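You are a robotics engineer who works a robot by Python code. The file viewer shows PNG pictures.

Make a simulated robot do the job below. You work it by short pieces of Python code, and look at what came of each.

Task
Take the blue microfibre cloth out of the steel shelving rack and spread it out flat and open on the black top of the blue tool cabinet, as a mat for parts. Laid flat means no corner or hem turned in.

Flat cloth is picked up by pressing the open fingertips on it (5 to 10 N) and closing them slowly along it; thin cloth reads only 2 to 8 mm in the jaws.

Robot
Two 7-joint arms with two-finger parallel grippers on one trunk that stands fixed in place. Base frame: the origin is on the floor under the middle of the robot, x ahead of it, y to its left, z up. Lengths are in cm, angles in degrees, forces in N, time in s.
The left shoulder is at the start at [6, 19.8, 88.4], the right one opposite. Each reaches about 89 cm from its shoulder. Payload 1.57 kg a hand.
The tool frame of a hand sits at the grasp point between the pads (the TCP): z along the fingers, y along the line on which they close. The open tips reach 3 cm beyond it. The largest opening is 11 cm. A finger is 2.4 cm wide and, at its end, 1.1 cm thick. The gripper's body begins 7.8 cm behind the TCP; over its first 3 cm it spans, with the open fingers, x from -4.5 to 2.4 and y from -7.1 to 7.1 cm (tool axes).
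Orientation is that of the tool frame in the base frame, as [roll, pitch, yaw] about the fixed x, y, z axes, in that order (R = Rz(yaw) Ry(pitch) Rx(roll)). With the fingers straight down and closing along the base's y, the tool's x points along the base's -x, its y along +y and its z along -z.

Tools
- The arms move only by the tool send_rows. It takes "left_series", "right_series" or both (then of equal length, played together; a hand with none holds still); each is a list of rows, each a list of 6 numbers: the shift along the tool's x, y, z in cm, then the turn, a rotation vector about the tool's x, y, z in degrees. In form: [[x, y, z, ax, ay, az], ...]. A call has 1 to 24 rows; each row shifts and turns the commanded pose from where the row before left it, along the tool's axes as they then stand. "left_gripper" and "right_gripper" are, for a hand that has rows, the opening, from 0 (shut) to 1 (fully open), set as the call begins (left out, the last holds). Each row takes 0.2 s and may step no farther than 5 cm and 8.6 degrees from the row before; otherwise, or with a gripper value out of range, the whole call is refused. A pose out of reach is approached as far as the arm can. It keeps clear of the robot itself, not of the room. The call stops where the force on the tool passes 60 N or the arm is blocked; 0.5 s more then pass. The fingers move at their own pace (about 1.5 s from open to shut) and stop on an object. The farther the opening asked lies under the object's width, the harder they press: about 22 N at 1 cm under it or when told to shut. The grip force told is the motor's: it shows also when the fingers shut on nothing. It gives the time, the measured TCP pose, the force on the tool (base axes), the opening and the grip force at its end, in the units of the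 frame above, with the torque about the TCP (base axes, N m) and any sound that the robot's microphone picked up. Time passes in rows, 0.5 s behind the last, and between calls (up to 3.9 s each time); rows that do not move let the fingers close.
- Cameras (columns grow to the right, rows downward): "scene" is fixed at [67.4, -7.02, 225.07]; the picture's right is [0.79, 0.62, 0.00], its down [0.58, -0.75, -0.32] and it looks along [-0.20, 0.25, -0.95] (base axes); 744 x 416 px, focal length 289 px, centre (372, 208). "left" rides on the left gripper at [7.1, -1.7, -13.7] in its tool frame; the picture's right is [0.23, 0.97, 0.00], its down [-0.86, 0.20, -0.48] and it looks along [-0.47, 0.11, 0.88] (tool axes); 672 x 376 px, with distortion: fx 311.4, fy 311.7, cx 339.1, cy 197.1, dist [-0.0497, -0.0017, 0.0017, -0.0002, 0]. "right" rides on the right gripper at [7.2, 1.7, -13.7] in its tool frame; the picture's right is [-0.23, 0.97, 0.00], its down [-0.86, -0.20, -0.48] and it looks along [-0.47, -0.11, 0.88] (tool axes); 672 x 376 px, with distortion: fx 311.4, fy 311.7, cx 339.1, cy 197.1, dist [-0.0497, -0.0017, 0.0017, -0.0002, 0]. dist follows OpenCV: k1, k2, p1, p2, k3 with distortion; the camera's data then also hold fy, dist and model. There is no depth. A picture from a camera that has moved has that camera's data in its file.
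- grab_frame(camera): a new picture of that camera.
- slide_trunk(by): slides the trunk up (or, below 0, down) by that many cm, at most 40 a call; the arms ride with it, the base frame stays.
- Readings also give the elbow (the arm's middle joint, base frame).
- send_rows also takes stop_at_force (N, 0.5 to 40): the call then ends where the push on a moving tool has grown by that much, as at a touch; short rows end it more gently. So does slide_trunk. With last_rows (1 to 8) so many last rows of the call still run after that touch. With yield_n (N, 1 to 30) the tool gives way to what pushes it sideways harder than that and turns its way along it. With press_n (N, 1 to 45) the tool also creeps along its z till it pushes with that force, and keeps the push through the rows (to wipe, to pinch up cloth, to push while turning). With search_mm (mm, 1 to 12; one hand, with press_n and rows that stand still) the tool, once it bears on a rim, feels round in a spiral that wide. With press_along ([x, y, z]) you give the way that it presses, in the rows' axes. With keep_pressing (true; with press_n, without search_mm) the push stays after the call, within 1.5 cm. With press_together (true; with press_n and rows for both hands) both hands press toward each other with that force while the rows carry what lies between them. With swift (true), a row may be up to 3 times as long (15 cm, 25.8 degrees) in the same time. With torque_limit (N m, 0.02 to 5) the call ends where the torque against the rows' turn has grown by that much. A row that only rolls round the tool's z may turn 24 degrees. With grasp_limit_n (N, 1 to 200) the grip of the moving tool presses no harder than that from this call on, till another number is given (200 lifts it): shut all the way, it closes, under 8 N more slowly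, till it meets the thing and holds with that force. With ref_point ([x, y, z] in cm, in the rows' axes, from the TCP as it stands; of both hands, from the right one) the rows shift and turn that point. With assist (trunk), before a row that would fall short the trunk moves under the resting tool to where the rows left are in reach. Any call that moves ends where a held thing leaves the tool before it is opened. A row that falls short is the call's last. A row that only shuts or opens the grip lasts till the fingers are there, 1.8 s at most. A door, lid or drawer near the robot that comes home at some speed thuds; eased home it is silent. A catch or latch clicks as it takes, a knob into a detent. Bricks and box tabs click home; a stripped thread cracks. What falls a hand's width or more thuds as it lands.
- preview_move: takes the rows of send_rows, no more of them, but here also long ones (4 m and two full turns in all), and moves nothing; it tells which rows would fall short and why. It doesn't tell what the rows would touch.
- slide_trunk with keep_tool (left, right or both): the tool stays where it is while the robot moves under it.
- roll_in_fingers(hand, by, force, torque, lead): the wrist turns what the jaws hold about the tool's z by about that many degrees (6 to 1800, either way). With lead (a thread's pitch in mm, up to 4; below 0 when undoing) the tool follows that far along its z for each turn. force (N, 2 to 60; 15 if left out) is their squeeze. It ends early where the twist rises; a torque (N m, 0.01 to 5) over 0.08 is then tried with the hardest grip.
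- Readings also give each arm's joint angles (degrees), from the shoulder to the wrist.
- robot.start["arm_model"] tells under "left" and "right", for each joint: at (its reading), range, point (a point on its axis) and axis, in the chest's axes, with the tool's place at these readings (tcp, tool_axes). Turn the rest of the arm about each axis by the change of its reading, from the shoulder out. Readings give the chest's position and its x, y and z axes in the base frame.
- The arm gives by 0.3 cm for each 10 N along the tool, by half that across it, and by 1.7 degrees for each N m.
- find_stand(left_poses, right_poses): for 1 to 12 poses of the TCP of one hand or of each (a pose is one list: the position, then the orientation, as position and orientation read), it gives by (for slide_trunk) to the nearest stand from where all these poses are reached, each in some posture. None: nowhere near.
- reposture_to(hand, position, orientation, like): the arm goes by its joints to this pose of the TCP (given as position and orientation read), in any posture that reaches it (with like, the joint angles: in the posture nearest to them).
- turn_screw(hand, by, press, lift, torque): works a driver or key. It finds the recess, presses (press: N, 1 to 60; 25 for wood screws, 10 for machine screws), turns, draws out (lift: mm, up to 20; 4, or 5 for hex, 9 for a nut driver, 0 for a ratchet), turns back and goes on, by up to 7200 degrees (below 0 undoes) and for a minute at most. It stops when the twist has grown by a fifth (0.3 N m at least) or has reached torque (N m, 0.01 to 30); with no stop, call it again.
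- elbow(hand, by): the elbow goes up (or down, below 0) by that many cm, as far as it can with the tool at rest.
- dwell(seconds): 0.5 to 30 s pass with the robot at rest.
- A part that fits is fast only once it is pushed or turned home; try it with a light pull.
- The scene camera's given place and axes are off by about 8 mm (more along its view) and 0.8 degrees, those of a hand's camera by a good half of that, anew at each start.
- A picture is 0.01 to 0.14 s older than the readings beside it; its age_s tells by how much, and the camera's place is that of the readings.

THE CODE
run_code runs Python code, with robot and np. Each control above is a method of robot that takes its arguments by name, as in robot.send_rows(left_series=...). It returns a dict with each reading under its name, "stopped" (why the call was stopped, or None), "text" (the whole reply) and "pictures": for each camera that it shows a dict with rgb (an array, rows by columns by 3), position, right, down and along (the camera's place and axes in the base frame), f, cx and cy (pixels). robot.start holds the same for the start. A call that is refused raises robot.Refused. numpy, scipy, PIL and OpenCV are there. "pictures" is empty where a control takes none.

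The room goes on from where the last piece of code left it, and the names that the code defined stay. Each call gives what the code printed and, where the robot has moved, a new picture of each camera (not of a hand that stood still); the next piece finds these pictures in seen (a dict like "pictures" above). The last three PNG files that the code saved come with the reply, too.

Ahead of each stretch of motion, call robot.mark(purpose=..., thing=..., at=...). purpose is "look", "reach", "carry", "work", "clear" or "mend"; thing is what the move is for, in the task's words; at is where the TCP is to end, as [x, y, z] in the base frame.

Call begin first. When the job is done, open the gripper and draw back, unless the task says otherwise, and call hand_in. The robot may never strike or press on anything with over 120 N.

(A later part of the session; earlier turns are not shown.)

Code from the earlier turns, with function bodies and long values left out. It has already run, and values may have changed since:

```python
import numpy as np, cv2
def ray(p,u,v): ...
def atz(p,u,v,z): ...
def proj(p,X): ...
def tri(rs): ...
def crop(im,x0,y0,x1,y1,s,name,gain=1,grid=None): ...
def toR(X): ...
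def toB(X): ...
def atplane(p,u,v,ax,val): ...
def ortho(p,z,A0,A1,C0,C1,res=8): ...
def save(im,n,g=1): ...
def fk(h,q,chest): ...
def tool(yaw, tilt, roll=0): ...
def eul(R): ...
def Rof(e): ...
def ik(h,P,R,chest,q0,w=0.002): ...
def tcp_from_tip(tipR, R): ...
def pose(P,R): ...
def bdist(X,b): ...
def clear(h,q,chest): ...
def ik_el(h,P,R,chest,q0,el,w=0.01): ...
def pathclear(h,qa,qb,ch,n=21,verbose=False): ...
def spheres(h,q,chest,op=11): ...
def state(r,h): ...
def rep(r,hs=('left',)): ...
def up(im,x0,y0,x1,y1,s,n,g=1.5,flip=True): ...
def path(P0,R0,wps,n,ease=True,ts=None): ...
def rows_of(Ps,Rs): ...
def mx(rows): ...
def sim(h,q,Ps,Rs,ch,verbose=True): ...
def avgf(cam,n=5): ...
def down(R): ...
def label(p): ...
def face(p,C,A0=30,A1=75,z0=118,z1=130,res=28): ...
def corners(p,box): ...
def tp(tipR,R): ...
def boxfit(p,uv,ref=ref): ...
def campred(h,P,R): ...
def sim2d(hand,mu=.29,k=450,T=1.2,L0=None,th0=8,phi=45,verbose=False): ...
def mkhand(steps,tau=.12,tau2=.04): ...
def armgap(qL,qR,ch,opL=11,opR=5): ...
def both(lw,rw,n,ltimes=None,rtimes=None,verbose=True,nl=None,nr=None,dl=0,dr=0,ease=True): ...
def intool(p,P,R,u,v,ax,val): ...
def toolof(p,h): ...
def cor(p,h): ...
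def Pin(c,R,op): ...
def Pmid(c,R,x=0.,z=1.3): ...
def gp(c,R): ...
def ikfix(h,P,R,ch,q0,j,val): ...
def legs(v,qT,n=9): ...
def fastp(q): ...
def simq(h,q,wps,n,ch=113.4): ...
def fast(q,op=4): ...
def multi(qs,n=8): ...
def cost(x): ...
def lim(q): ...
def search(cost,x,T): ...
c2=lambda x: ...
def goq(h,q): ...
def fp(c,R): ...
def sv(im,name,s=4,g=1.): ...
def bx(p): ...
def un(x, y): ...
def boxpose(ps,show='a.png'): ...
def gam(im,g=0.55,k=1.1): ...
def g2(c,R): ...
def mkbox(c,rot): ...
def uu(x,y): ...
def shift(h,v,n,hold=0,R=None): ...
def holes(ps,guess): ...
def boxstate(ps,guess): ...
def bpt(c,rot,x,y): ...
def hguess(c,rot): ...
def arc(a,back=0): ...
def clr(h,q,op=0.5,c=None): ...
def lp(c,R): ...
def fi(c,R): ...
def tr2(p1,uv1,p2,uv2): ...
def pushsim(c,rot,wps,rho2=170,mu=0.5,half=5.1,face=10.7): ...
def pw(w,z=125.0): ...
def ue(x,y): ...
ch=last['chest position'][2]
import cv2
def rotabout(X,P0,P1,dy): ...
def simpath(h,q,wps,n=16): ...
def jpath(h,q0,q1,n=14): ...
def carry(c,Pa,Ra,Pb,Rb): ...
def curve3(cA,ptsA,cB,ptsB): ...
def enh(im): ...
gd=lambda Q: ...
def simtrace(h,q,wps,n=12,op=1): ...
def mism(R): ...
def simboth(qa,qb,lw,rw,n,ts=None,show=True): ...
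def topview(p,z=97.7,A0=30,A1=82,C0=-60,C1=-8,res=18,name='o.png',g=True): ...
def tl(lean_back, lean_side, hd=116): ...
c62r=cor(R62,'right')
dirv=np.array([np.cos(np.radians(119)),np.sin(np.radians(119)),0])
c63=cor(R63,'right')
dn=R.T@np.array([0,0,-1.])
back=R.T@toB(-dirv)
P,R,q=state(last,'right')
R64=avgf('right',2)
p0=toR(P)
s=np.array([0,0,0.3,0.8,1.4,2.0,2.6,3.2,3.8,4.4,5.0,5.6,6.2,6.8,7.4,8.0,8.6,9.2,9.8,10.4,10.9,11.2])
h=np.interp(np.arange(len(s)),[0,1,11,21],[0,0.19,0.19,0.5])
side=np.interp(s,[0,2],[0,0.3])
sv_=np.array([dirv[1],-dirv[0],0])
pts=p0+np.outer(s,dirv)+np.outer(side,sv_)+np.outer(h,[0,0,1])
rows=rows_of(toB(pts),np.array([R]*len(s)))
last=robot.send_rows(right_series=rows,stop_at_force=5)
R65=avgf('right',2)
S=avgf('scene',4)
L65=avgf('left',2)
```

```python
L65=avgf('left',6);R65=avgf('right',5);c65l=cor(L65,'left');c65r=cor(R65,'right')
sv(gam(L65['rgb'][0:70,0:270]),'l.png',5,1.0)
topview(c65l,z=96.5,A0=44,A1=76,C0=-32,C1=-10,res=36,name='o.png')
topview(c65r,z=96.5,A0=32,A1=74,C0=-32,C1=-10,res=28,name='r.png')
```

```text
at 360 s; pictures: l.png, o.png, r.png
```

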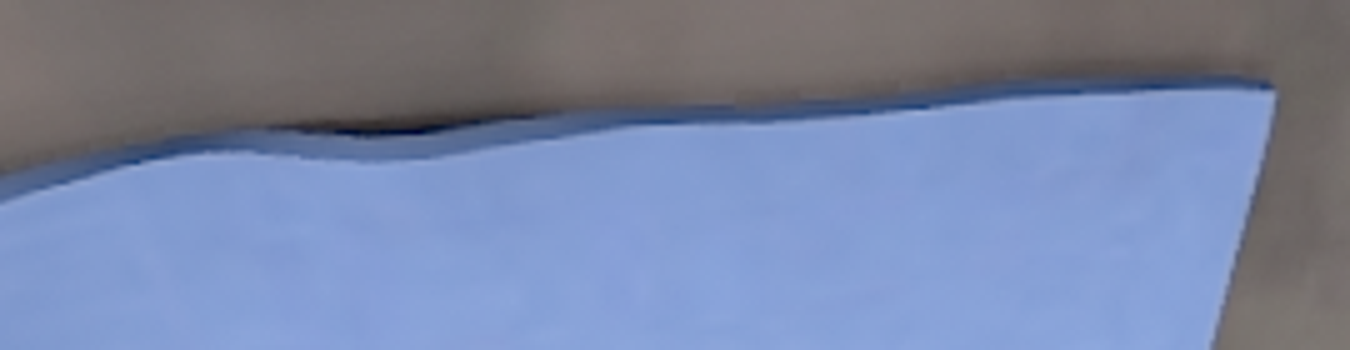

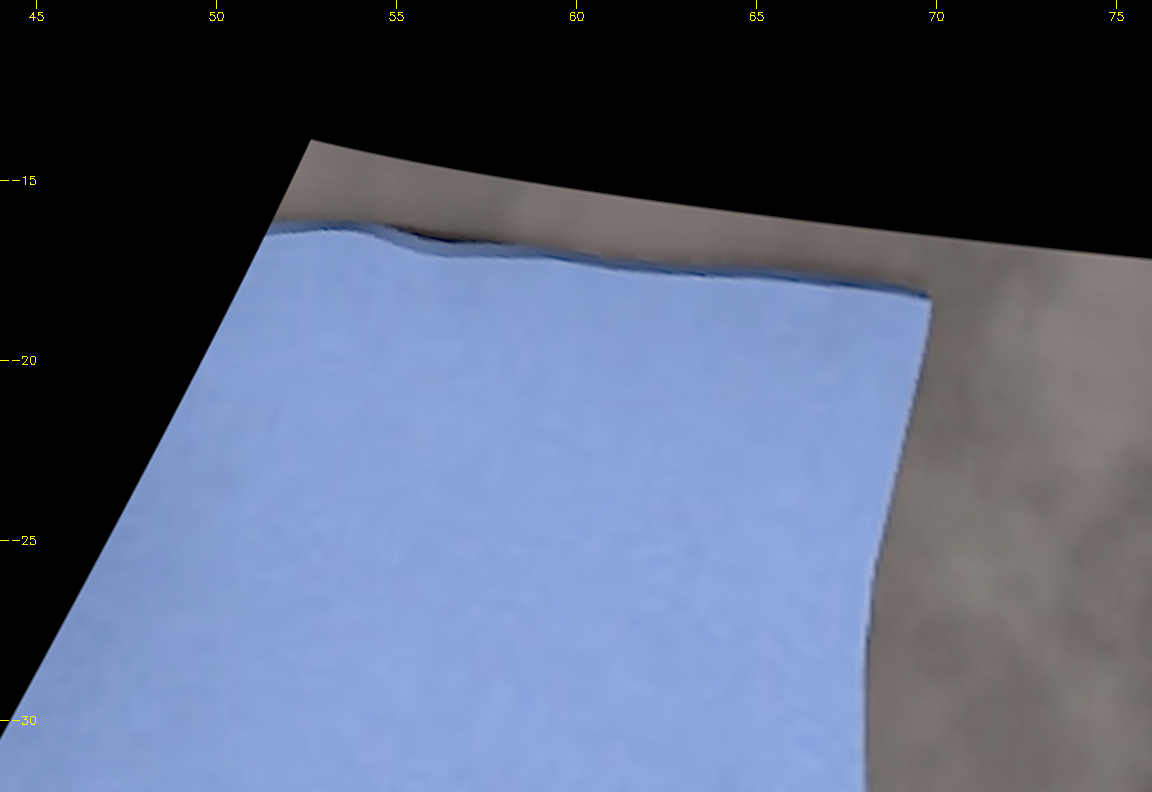

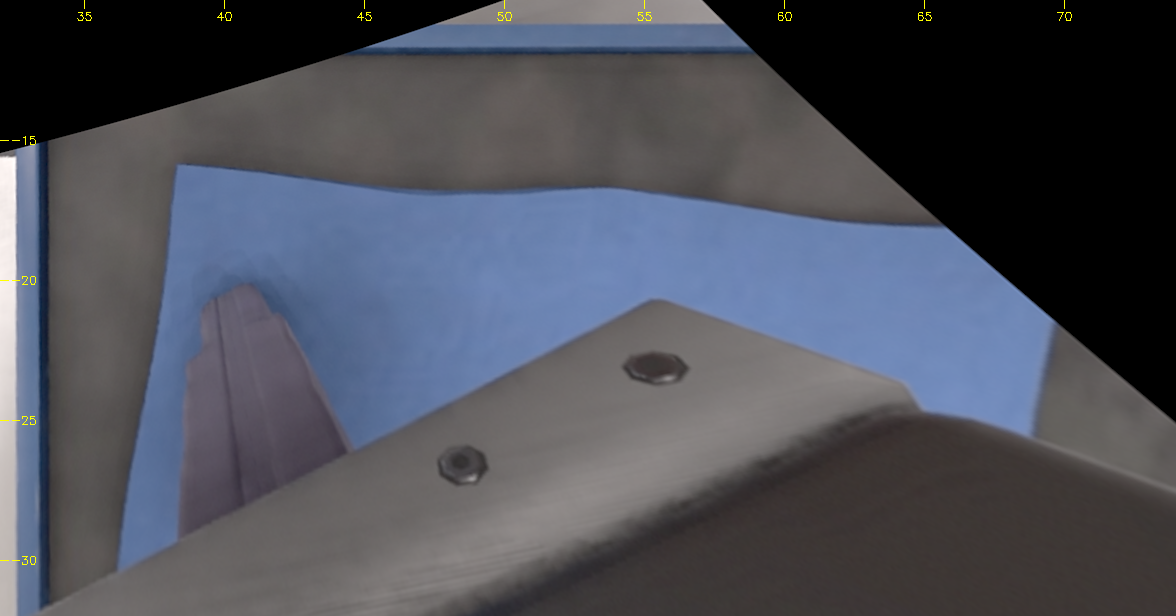

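```python
P,R,q=state(last,'right');p0=toR(P);PL,RL,_=state(last,'left')
rw=[(toB(p0+[-0.5,-0.5,5]),R),(toB(np.array([31,-36,119.])),tool(-5,42,80))]
lw=[(PL+toB(np.array([-3,0.5,4.])),RL)]
l,r,Q=both(lw,rw,14,rtimes=np.array([0,.28,1]))
print([toR(fk('right',b[0],ch)[2][3]).round(0).tolist() for b in Q['right'][::3]])
```

```text
steps (np.float64(0.4), np.float64(0.0)) (np.float64(3.1), np.float64(6.4))
1 L [ 64. -12. 117.] [ -78.   40. -120.  122.   81.   44. -141.] 0.0 (5.9, 'wall', 'fing') | R [ 40. -21. 101.] [-22.  45.  31.  92. -41.  66.  85.] 0.0 (-0.1, 'cab', 'fing') | (10.0, 'body', 'body')
3 L [ 63. -12. 118.] [ -79.   41. -122.  122.   80.   45. -140.] 0.0 (6.3, 'wall', 'fing') | R [ 40. -22. 104.] [-21.  43.  32.  91. -40.  69.  84.] 0.0 (2.8, 'cab', 'fing') | (9.8, 'body', 'body')
5 L [ 63. -12. 119.] [ -80.   42. -123.  122.   80.   46. -138.] 0.0 (6.8, 'wall', 'fing') | R [ 39. -23. 107.] [-19.  37.  34.  94. -38.  67.  85.] 0.0 (5.4, 'cab', 'fing') | (11.5, 'body', 'body')
7 L [ 62. -12. 119.] [ -81.   43. -125.  122.   79.   47. -137.] 0.0 (7.3, 'wall', 'fing') | R [ 38. -25. 111.] [-13.  26.  35. 103. -35.  59.  86.] 0.0 (7.8, 'cab', 'fing') | (14.3, 'elbow', 'wrist')
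9 L [ 62. -12. 120.] [ -82.   44. -126.  122.   78.   48. -136.] 0.0 (7.8, 'wall', 'fing') | R [ 35. -29. 114.] [ -5.  12.  36. 112. -27.  47.  82.] 0.0 (10.3, 'cab', 'fing') | (16.2, 'elbow', 'cam')
11 L [ 62. -11. 121.] [ -83.   45. -128.  122.   77.   50. -135.] 0.0 (8.3, 'wall', 'fing') | R [ 33. -33. 117.] [  1.  -2.  31. 119. -12.  37.  70.] 0.0 (13.2, 'cab', 'fing') | (18.4, 'elbow', 'cam')
13 L [ 61. -11. 121.] [ -84.   46. -129.  122.   77.   50. -134.] 0.0 (8.6, 'wall', 'fing') | R [ 31. -36. 119.] [  2.  -8.  25. 121.  -2.  34.  60.] 0.0 (15.0, 'cab', 'fing') | (20.0, 'elbow', 'cam')
every row is in reach
[[8.0, -31.0, 135.0], [7.0, -31.0, 136.0], [1.0, -32.0, 139.0], [-9.0, -30.0, 142.0], [-16.0, -25.0, 143.0]]
at 360 s; pictures: scene
```

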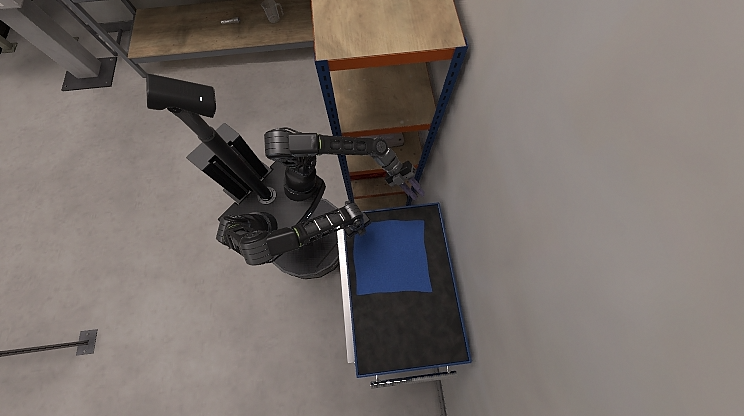

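```python
rw=[(toB(p0+[-0.5,-0.5,5]),R),(toB(np.array([30,-39,117.])),tool(-8,36,75))]
l,r,Q=both(lw,rw,14,rtimes=np.array([0,.26,1]),verbose=False)
print(mx(r),robot.preview_move(left_series=l,right_series=r)['text'],Q['right'][-1][0].round(0))
robot.mark(purpose='clear',thing='blue microfibre cloth',at=rw[-1][0].round(1).tolist())
last=robot.send_rows(left_series=l,right_series=r,left_gripper=1,right_gripper=1)
rep(last,['left','right'])
S=avgf('scene',8);R66=avgf('right',3);L66=avgf('left',3)
topview(S,z=96.5,A0=30,A1=82,C0=-58,C1=-8,res=18)
sv(gam(R66['rgb']),'r.png',2,1.0);sv(gam(L66['rgb']),'l.png',2,1.0)
```

```text
(np.float64(3.3), np.float64(5.4)) every row is in reach [  5.  -4.  26. 118.  -8.  38.  60.]
left TCP [ 61.18 -11.43 121.15] z [ 0.58 -0.54 -0.6 ] y [0.75 0.08 0.65] elbow [ 13.91  -1.21 141.8 ] [ -84.    46.1 -128.9  122.6   76.8   50.1 -134.1] F [1.3, -0.1, -0.8] op 10.99 0.0 [(8.7, 'wall', 'fing'), (10.2, 'postF', 'fore'), (10.2, 'shelf', 'cam')]
right TCP [ 29.78 -38.9  116.98] z [ 0.58 -0.09 -0.81] y [0.81 0.15 0.57] elbow [-15.37 -25.19 143.09] [  8.1  -4.6  28.8 118.7  -7.8  37.8  59.1] F [0.5, -0.7, 0.1] op 10.98 0.0 [(14.2, 'cab', 'fing'), (15.1, 'hand', 'fing'), (39.7, 'wall', 'fing')]
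stopped None chest 113.31 t 363.6
at 364 s; pictures: scene, right, left, o.png, r.png, l.png
```

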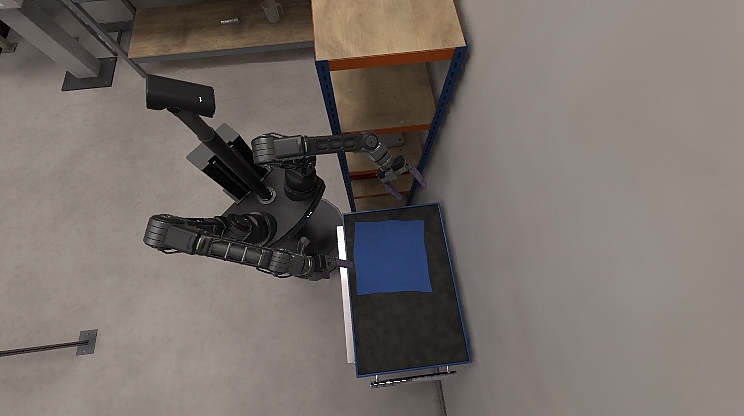

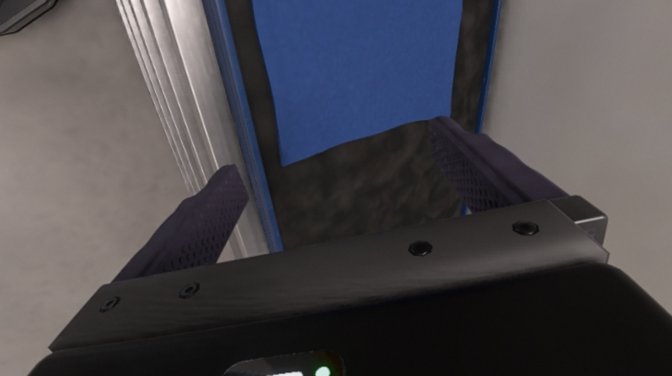

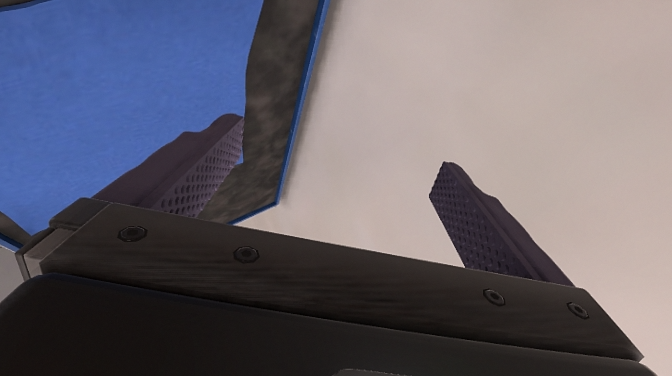

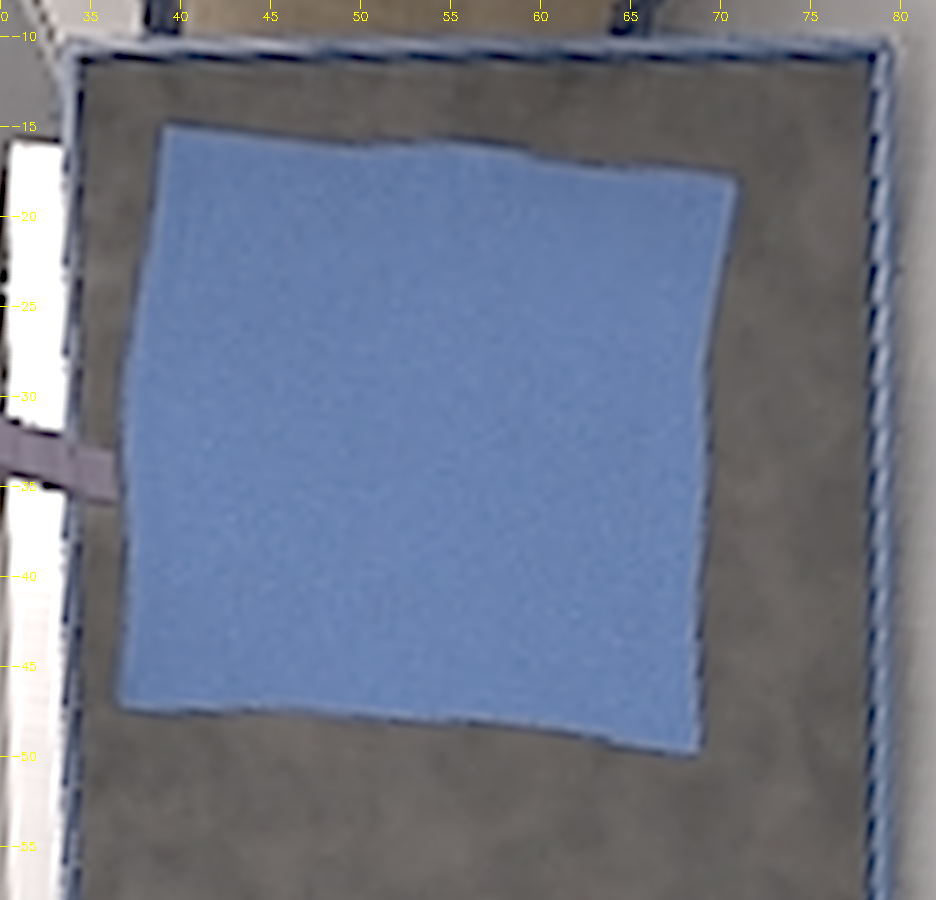

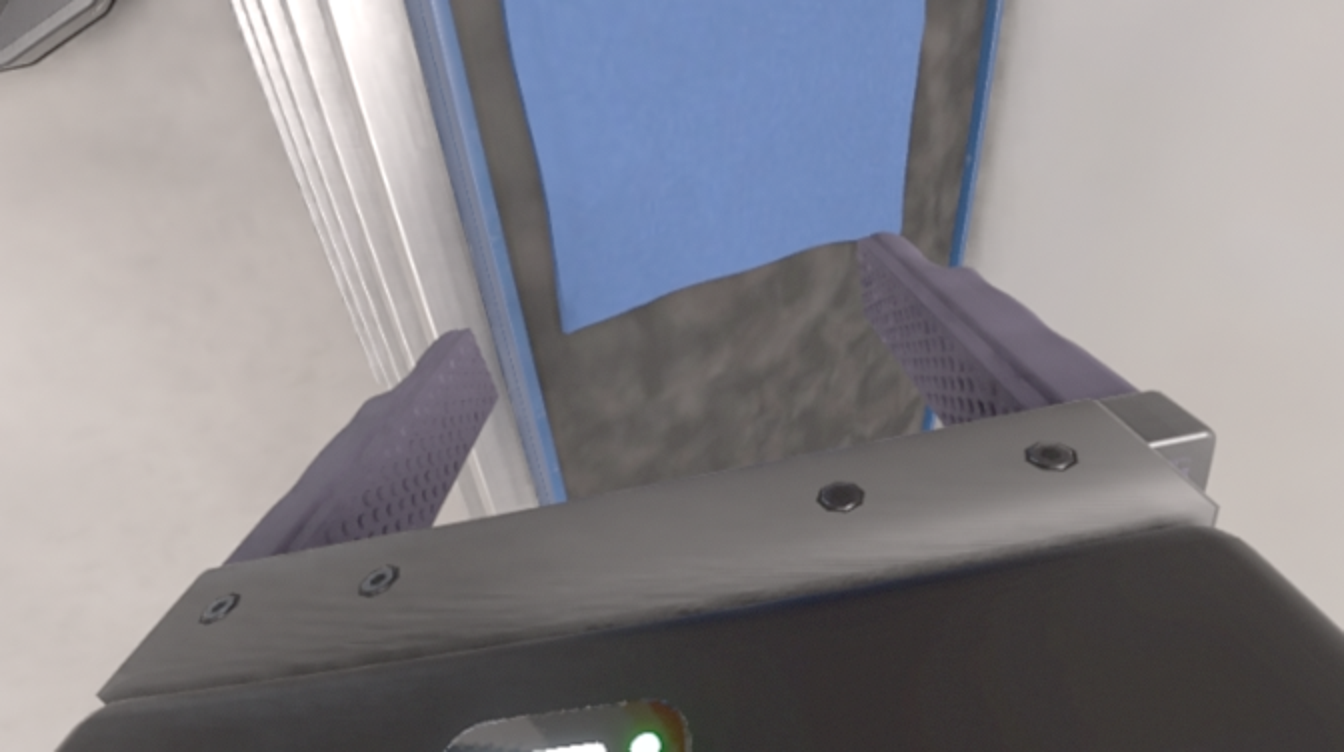

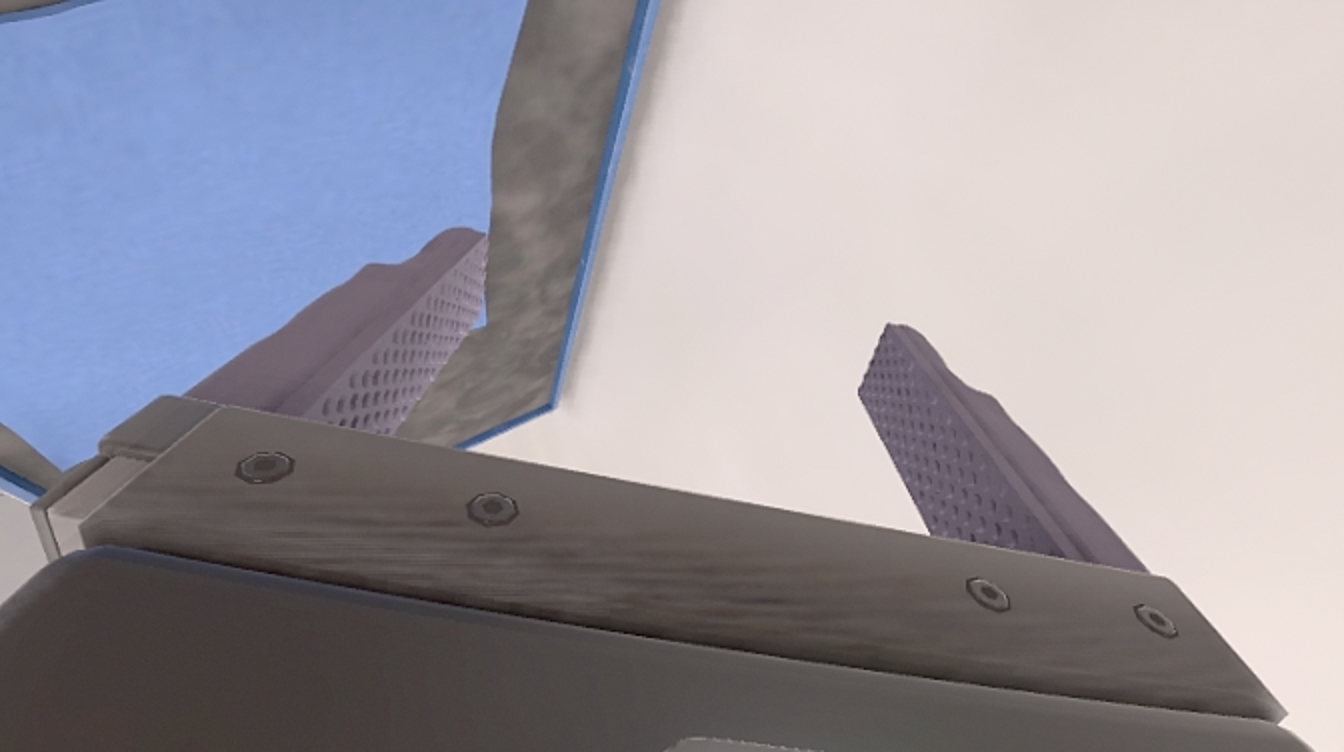

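```python
res=18;im=ortho(S,96.5,35.3,77,-56,-12.6,res).astype(float)
b=im[...,2]-im[...,0];thr=(np.median(b[b>40])+np.median(b[b<10]))/2
m=(b>thr).astype(np.uint8);n,lab,stt,_=cv2.connectedComponentsWithStats(m);k=1+stt[1:,4].argmax();m=(lab==k)
ys,xs=np.nonzero(m);A=35.3+xs/res;C=-12.6-ys/res
cs=[np.array([A[i],C[i]]) for i in ((C-A).argmax(),(A+C).argmax(),(A-C).argmax(),(A+C).argmin())]
print('area',round(m.sum()/res**2),'corners',[c.round(1).tolist() for c in cs],'sides',[round(float(np.linalg.norm(cs[i]-cs[i-1])),1) for i in range(4)],'diags',round(float(np.linalg.norm(cs[0]-cs[2])),1),round(float(np.linalg.norm(cs[1]-cs[3])),1))
s0=robot.start['pictures']['scene']['rgb']
sv(np.vstack([s0[:,100:520],S['rgb'][:,100:520]]),'s.png',2,1.2)
print(last['stops so far'])
```

```text
area 1010 corners [[39.5, -15.3], [70.5, -18.2], [68.6, -49.6], [36.8, -46.9]] sides [31.7, 31.2, 31.5, 31.9] diags 45.0 44.3
1, the hardest at 85 N
at 364 s; pictures: s.png
```

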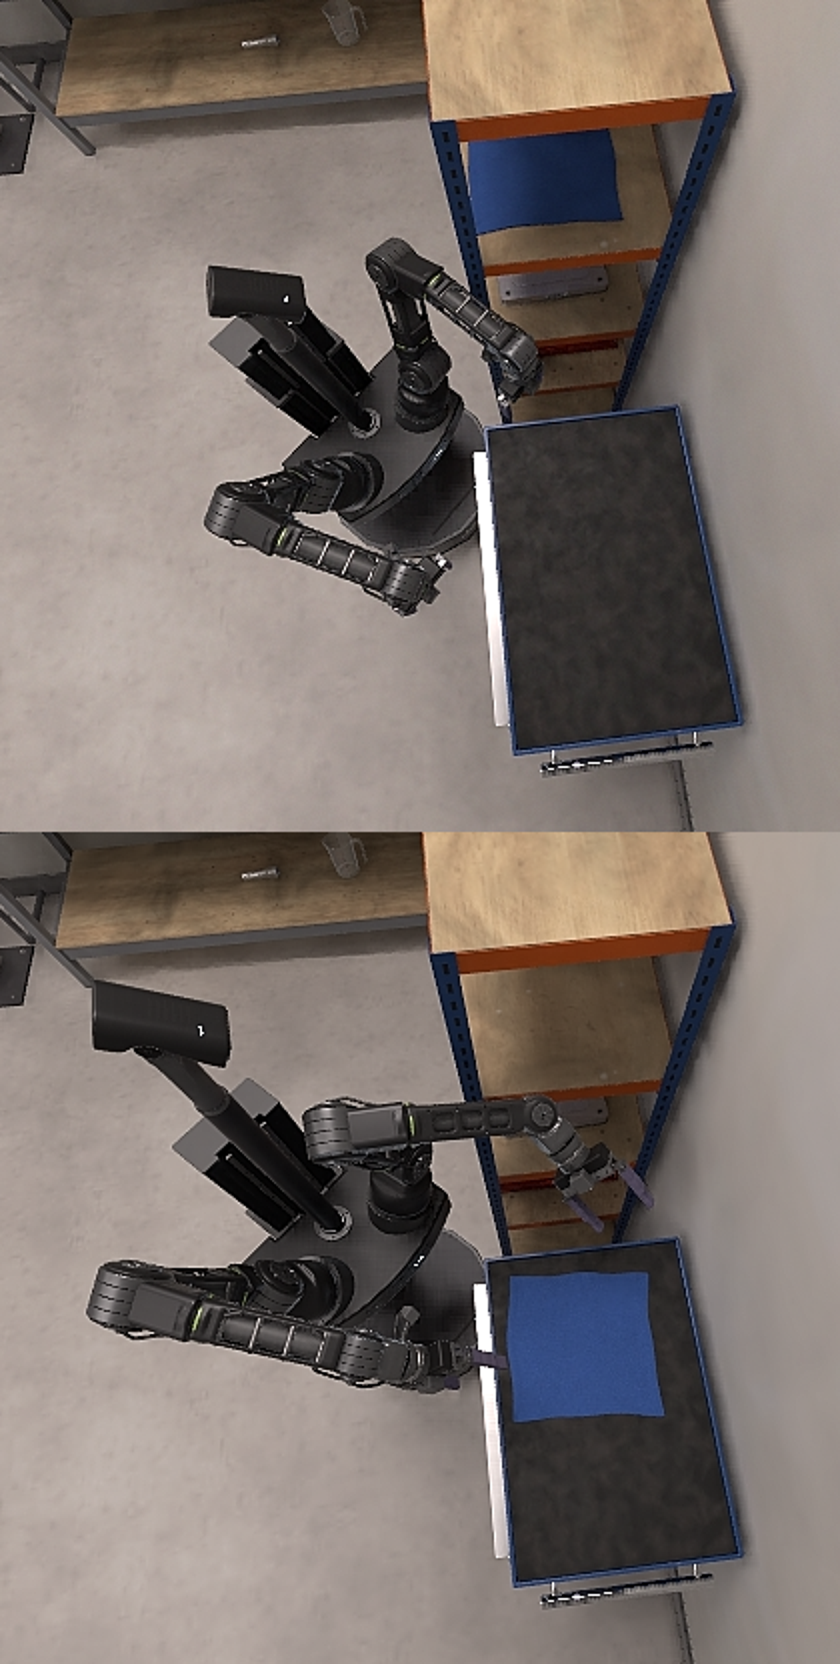

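Request:
hand_in()

```text
Handed in.
```

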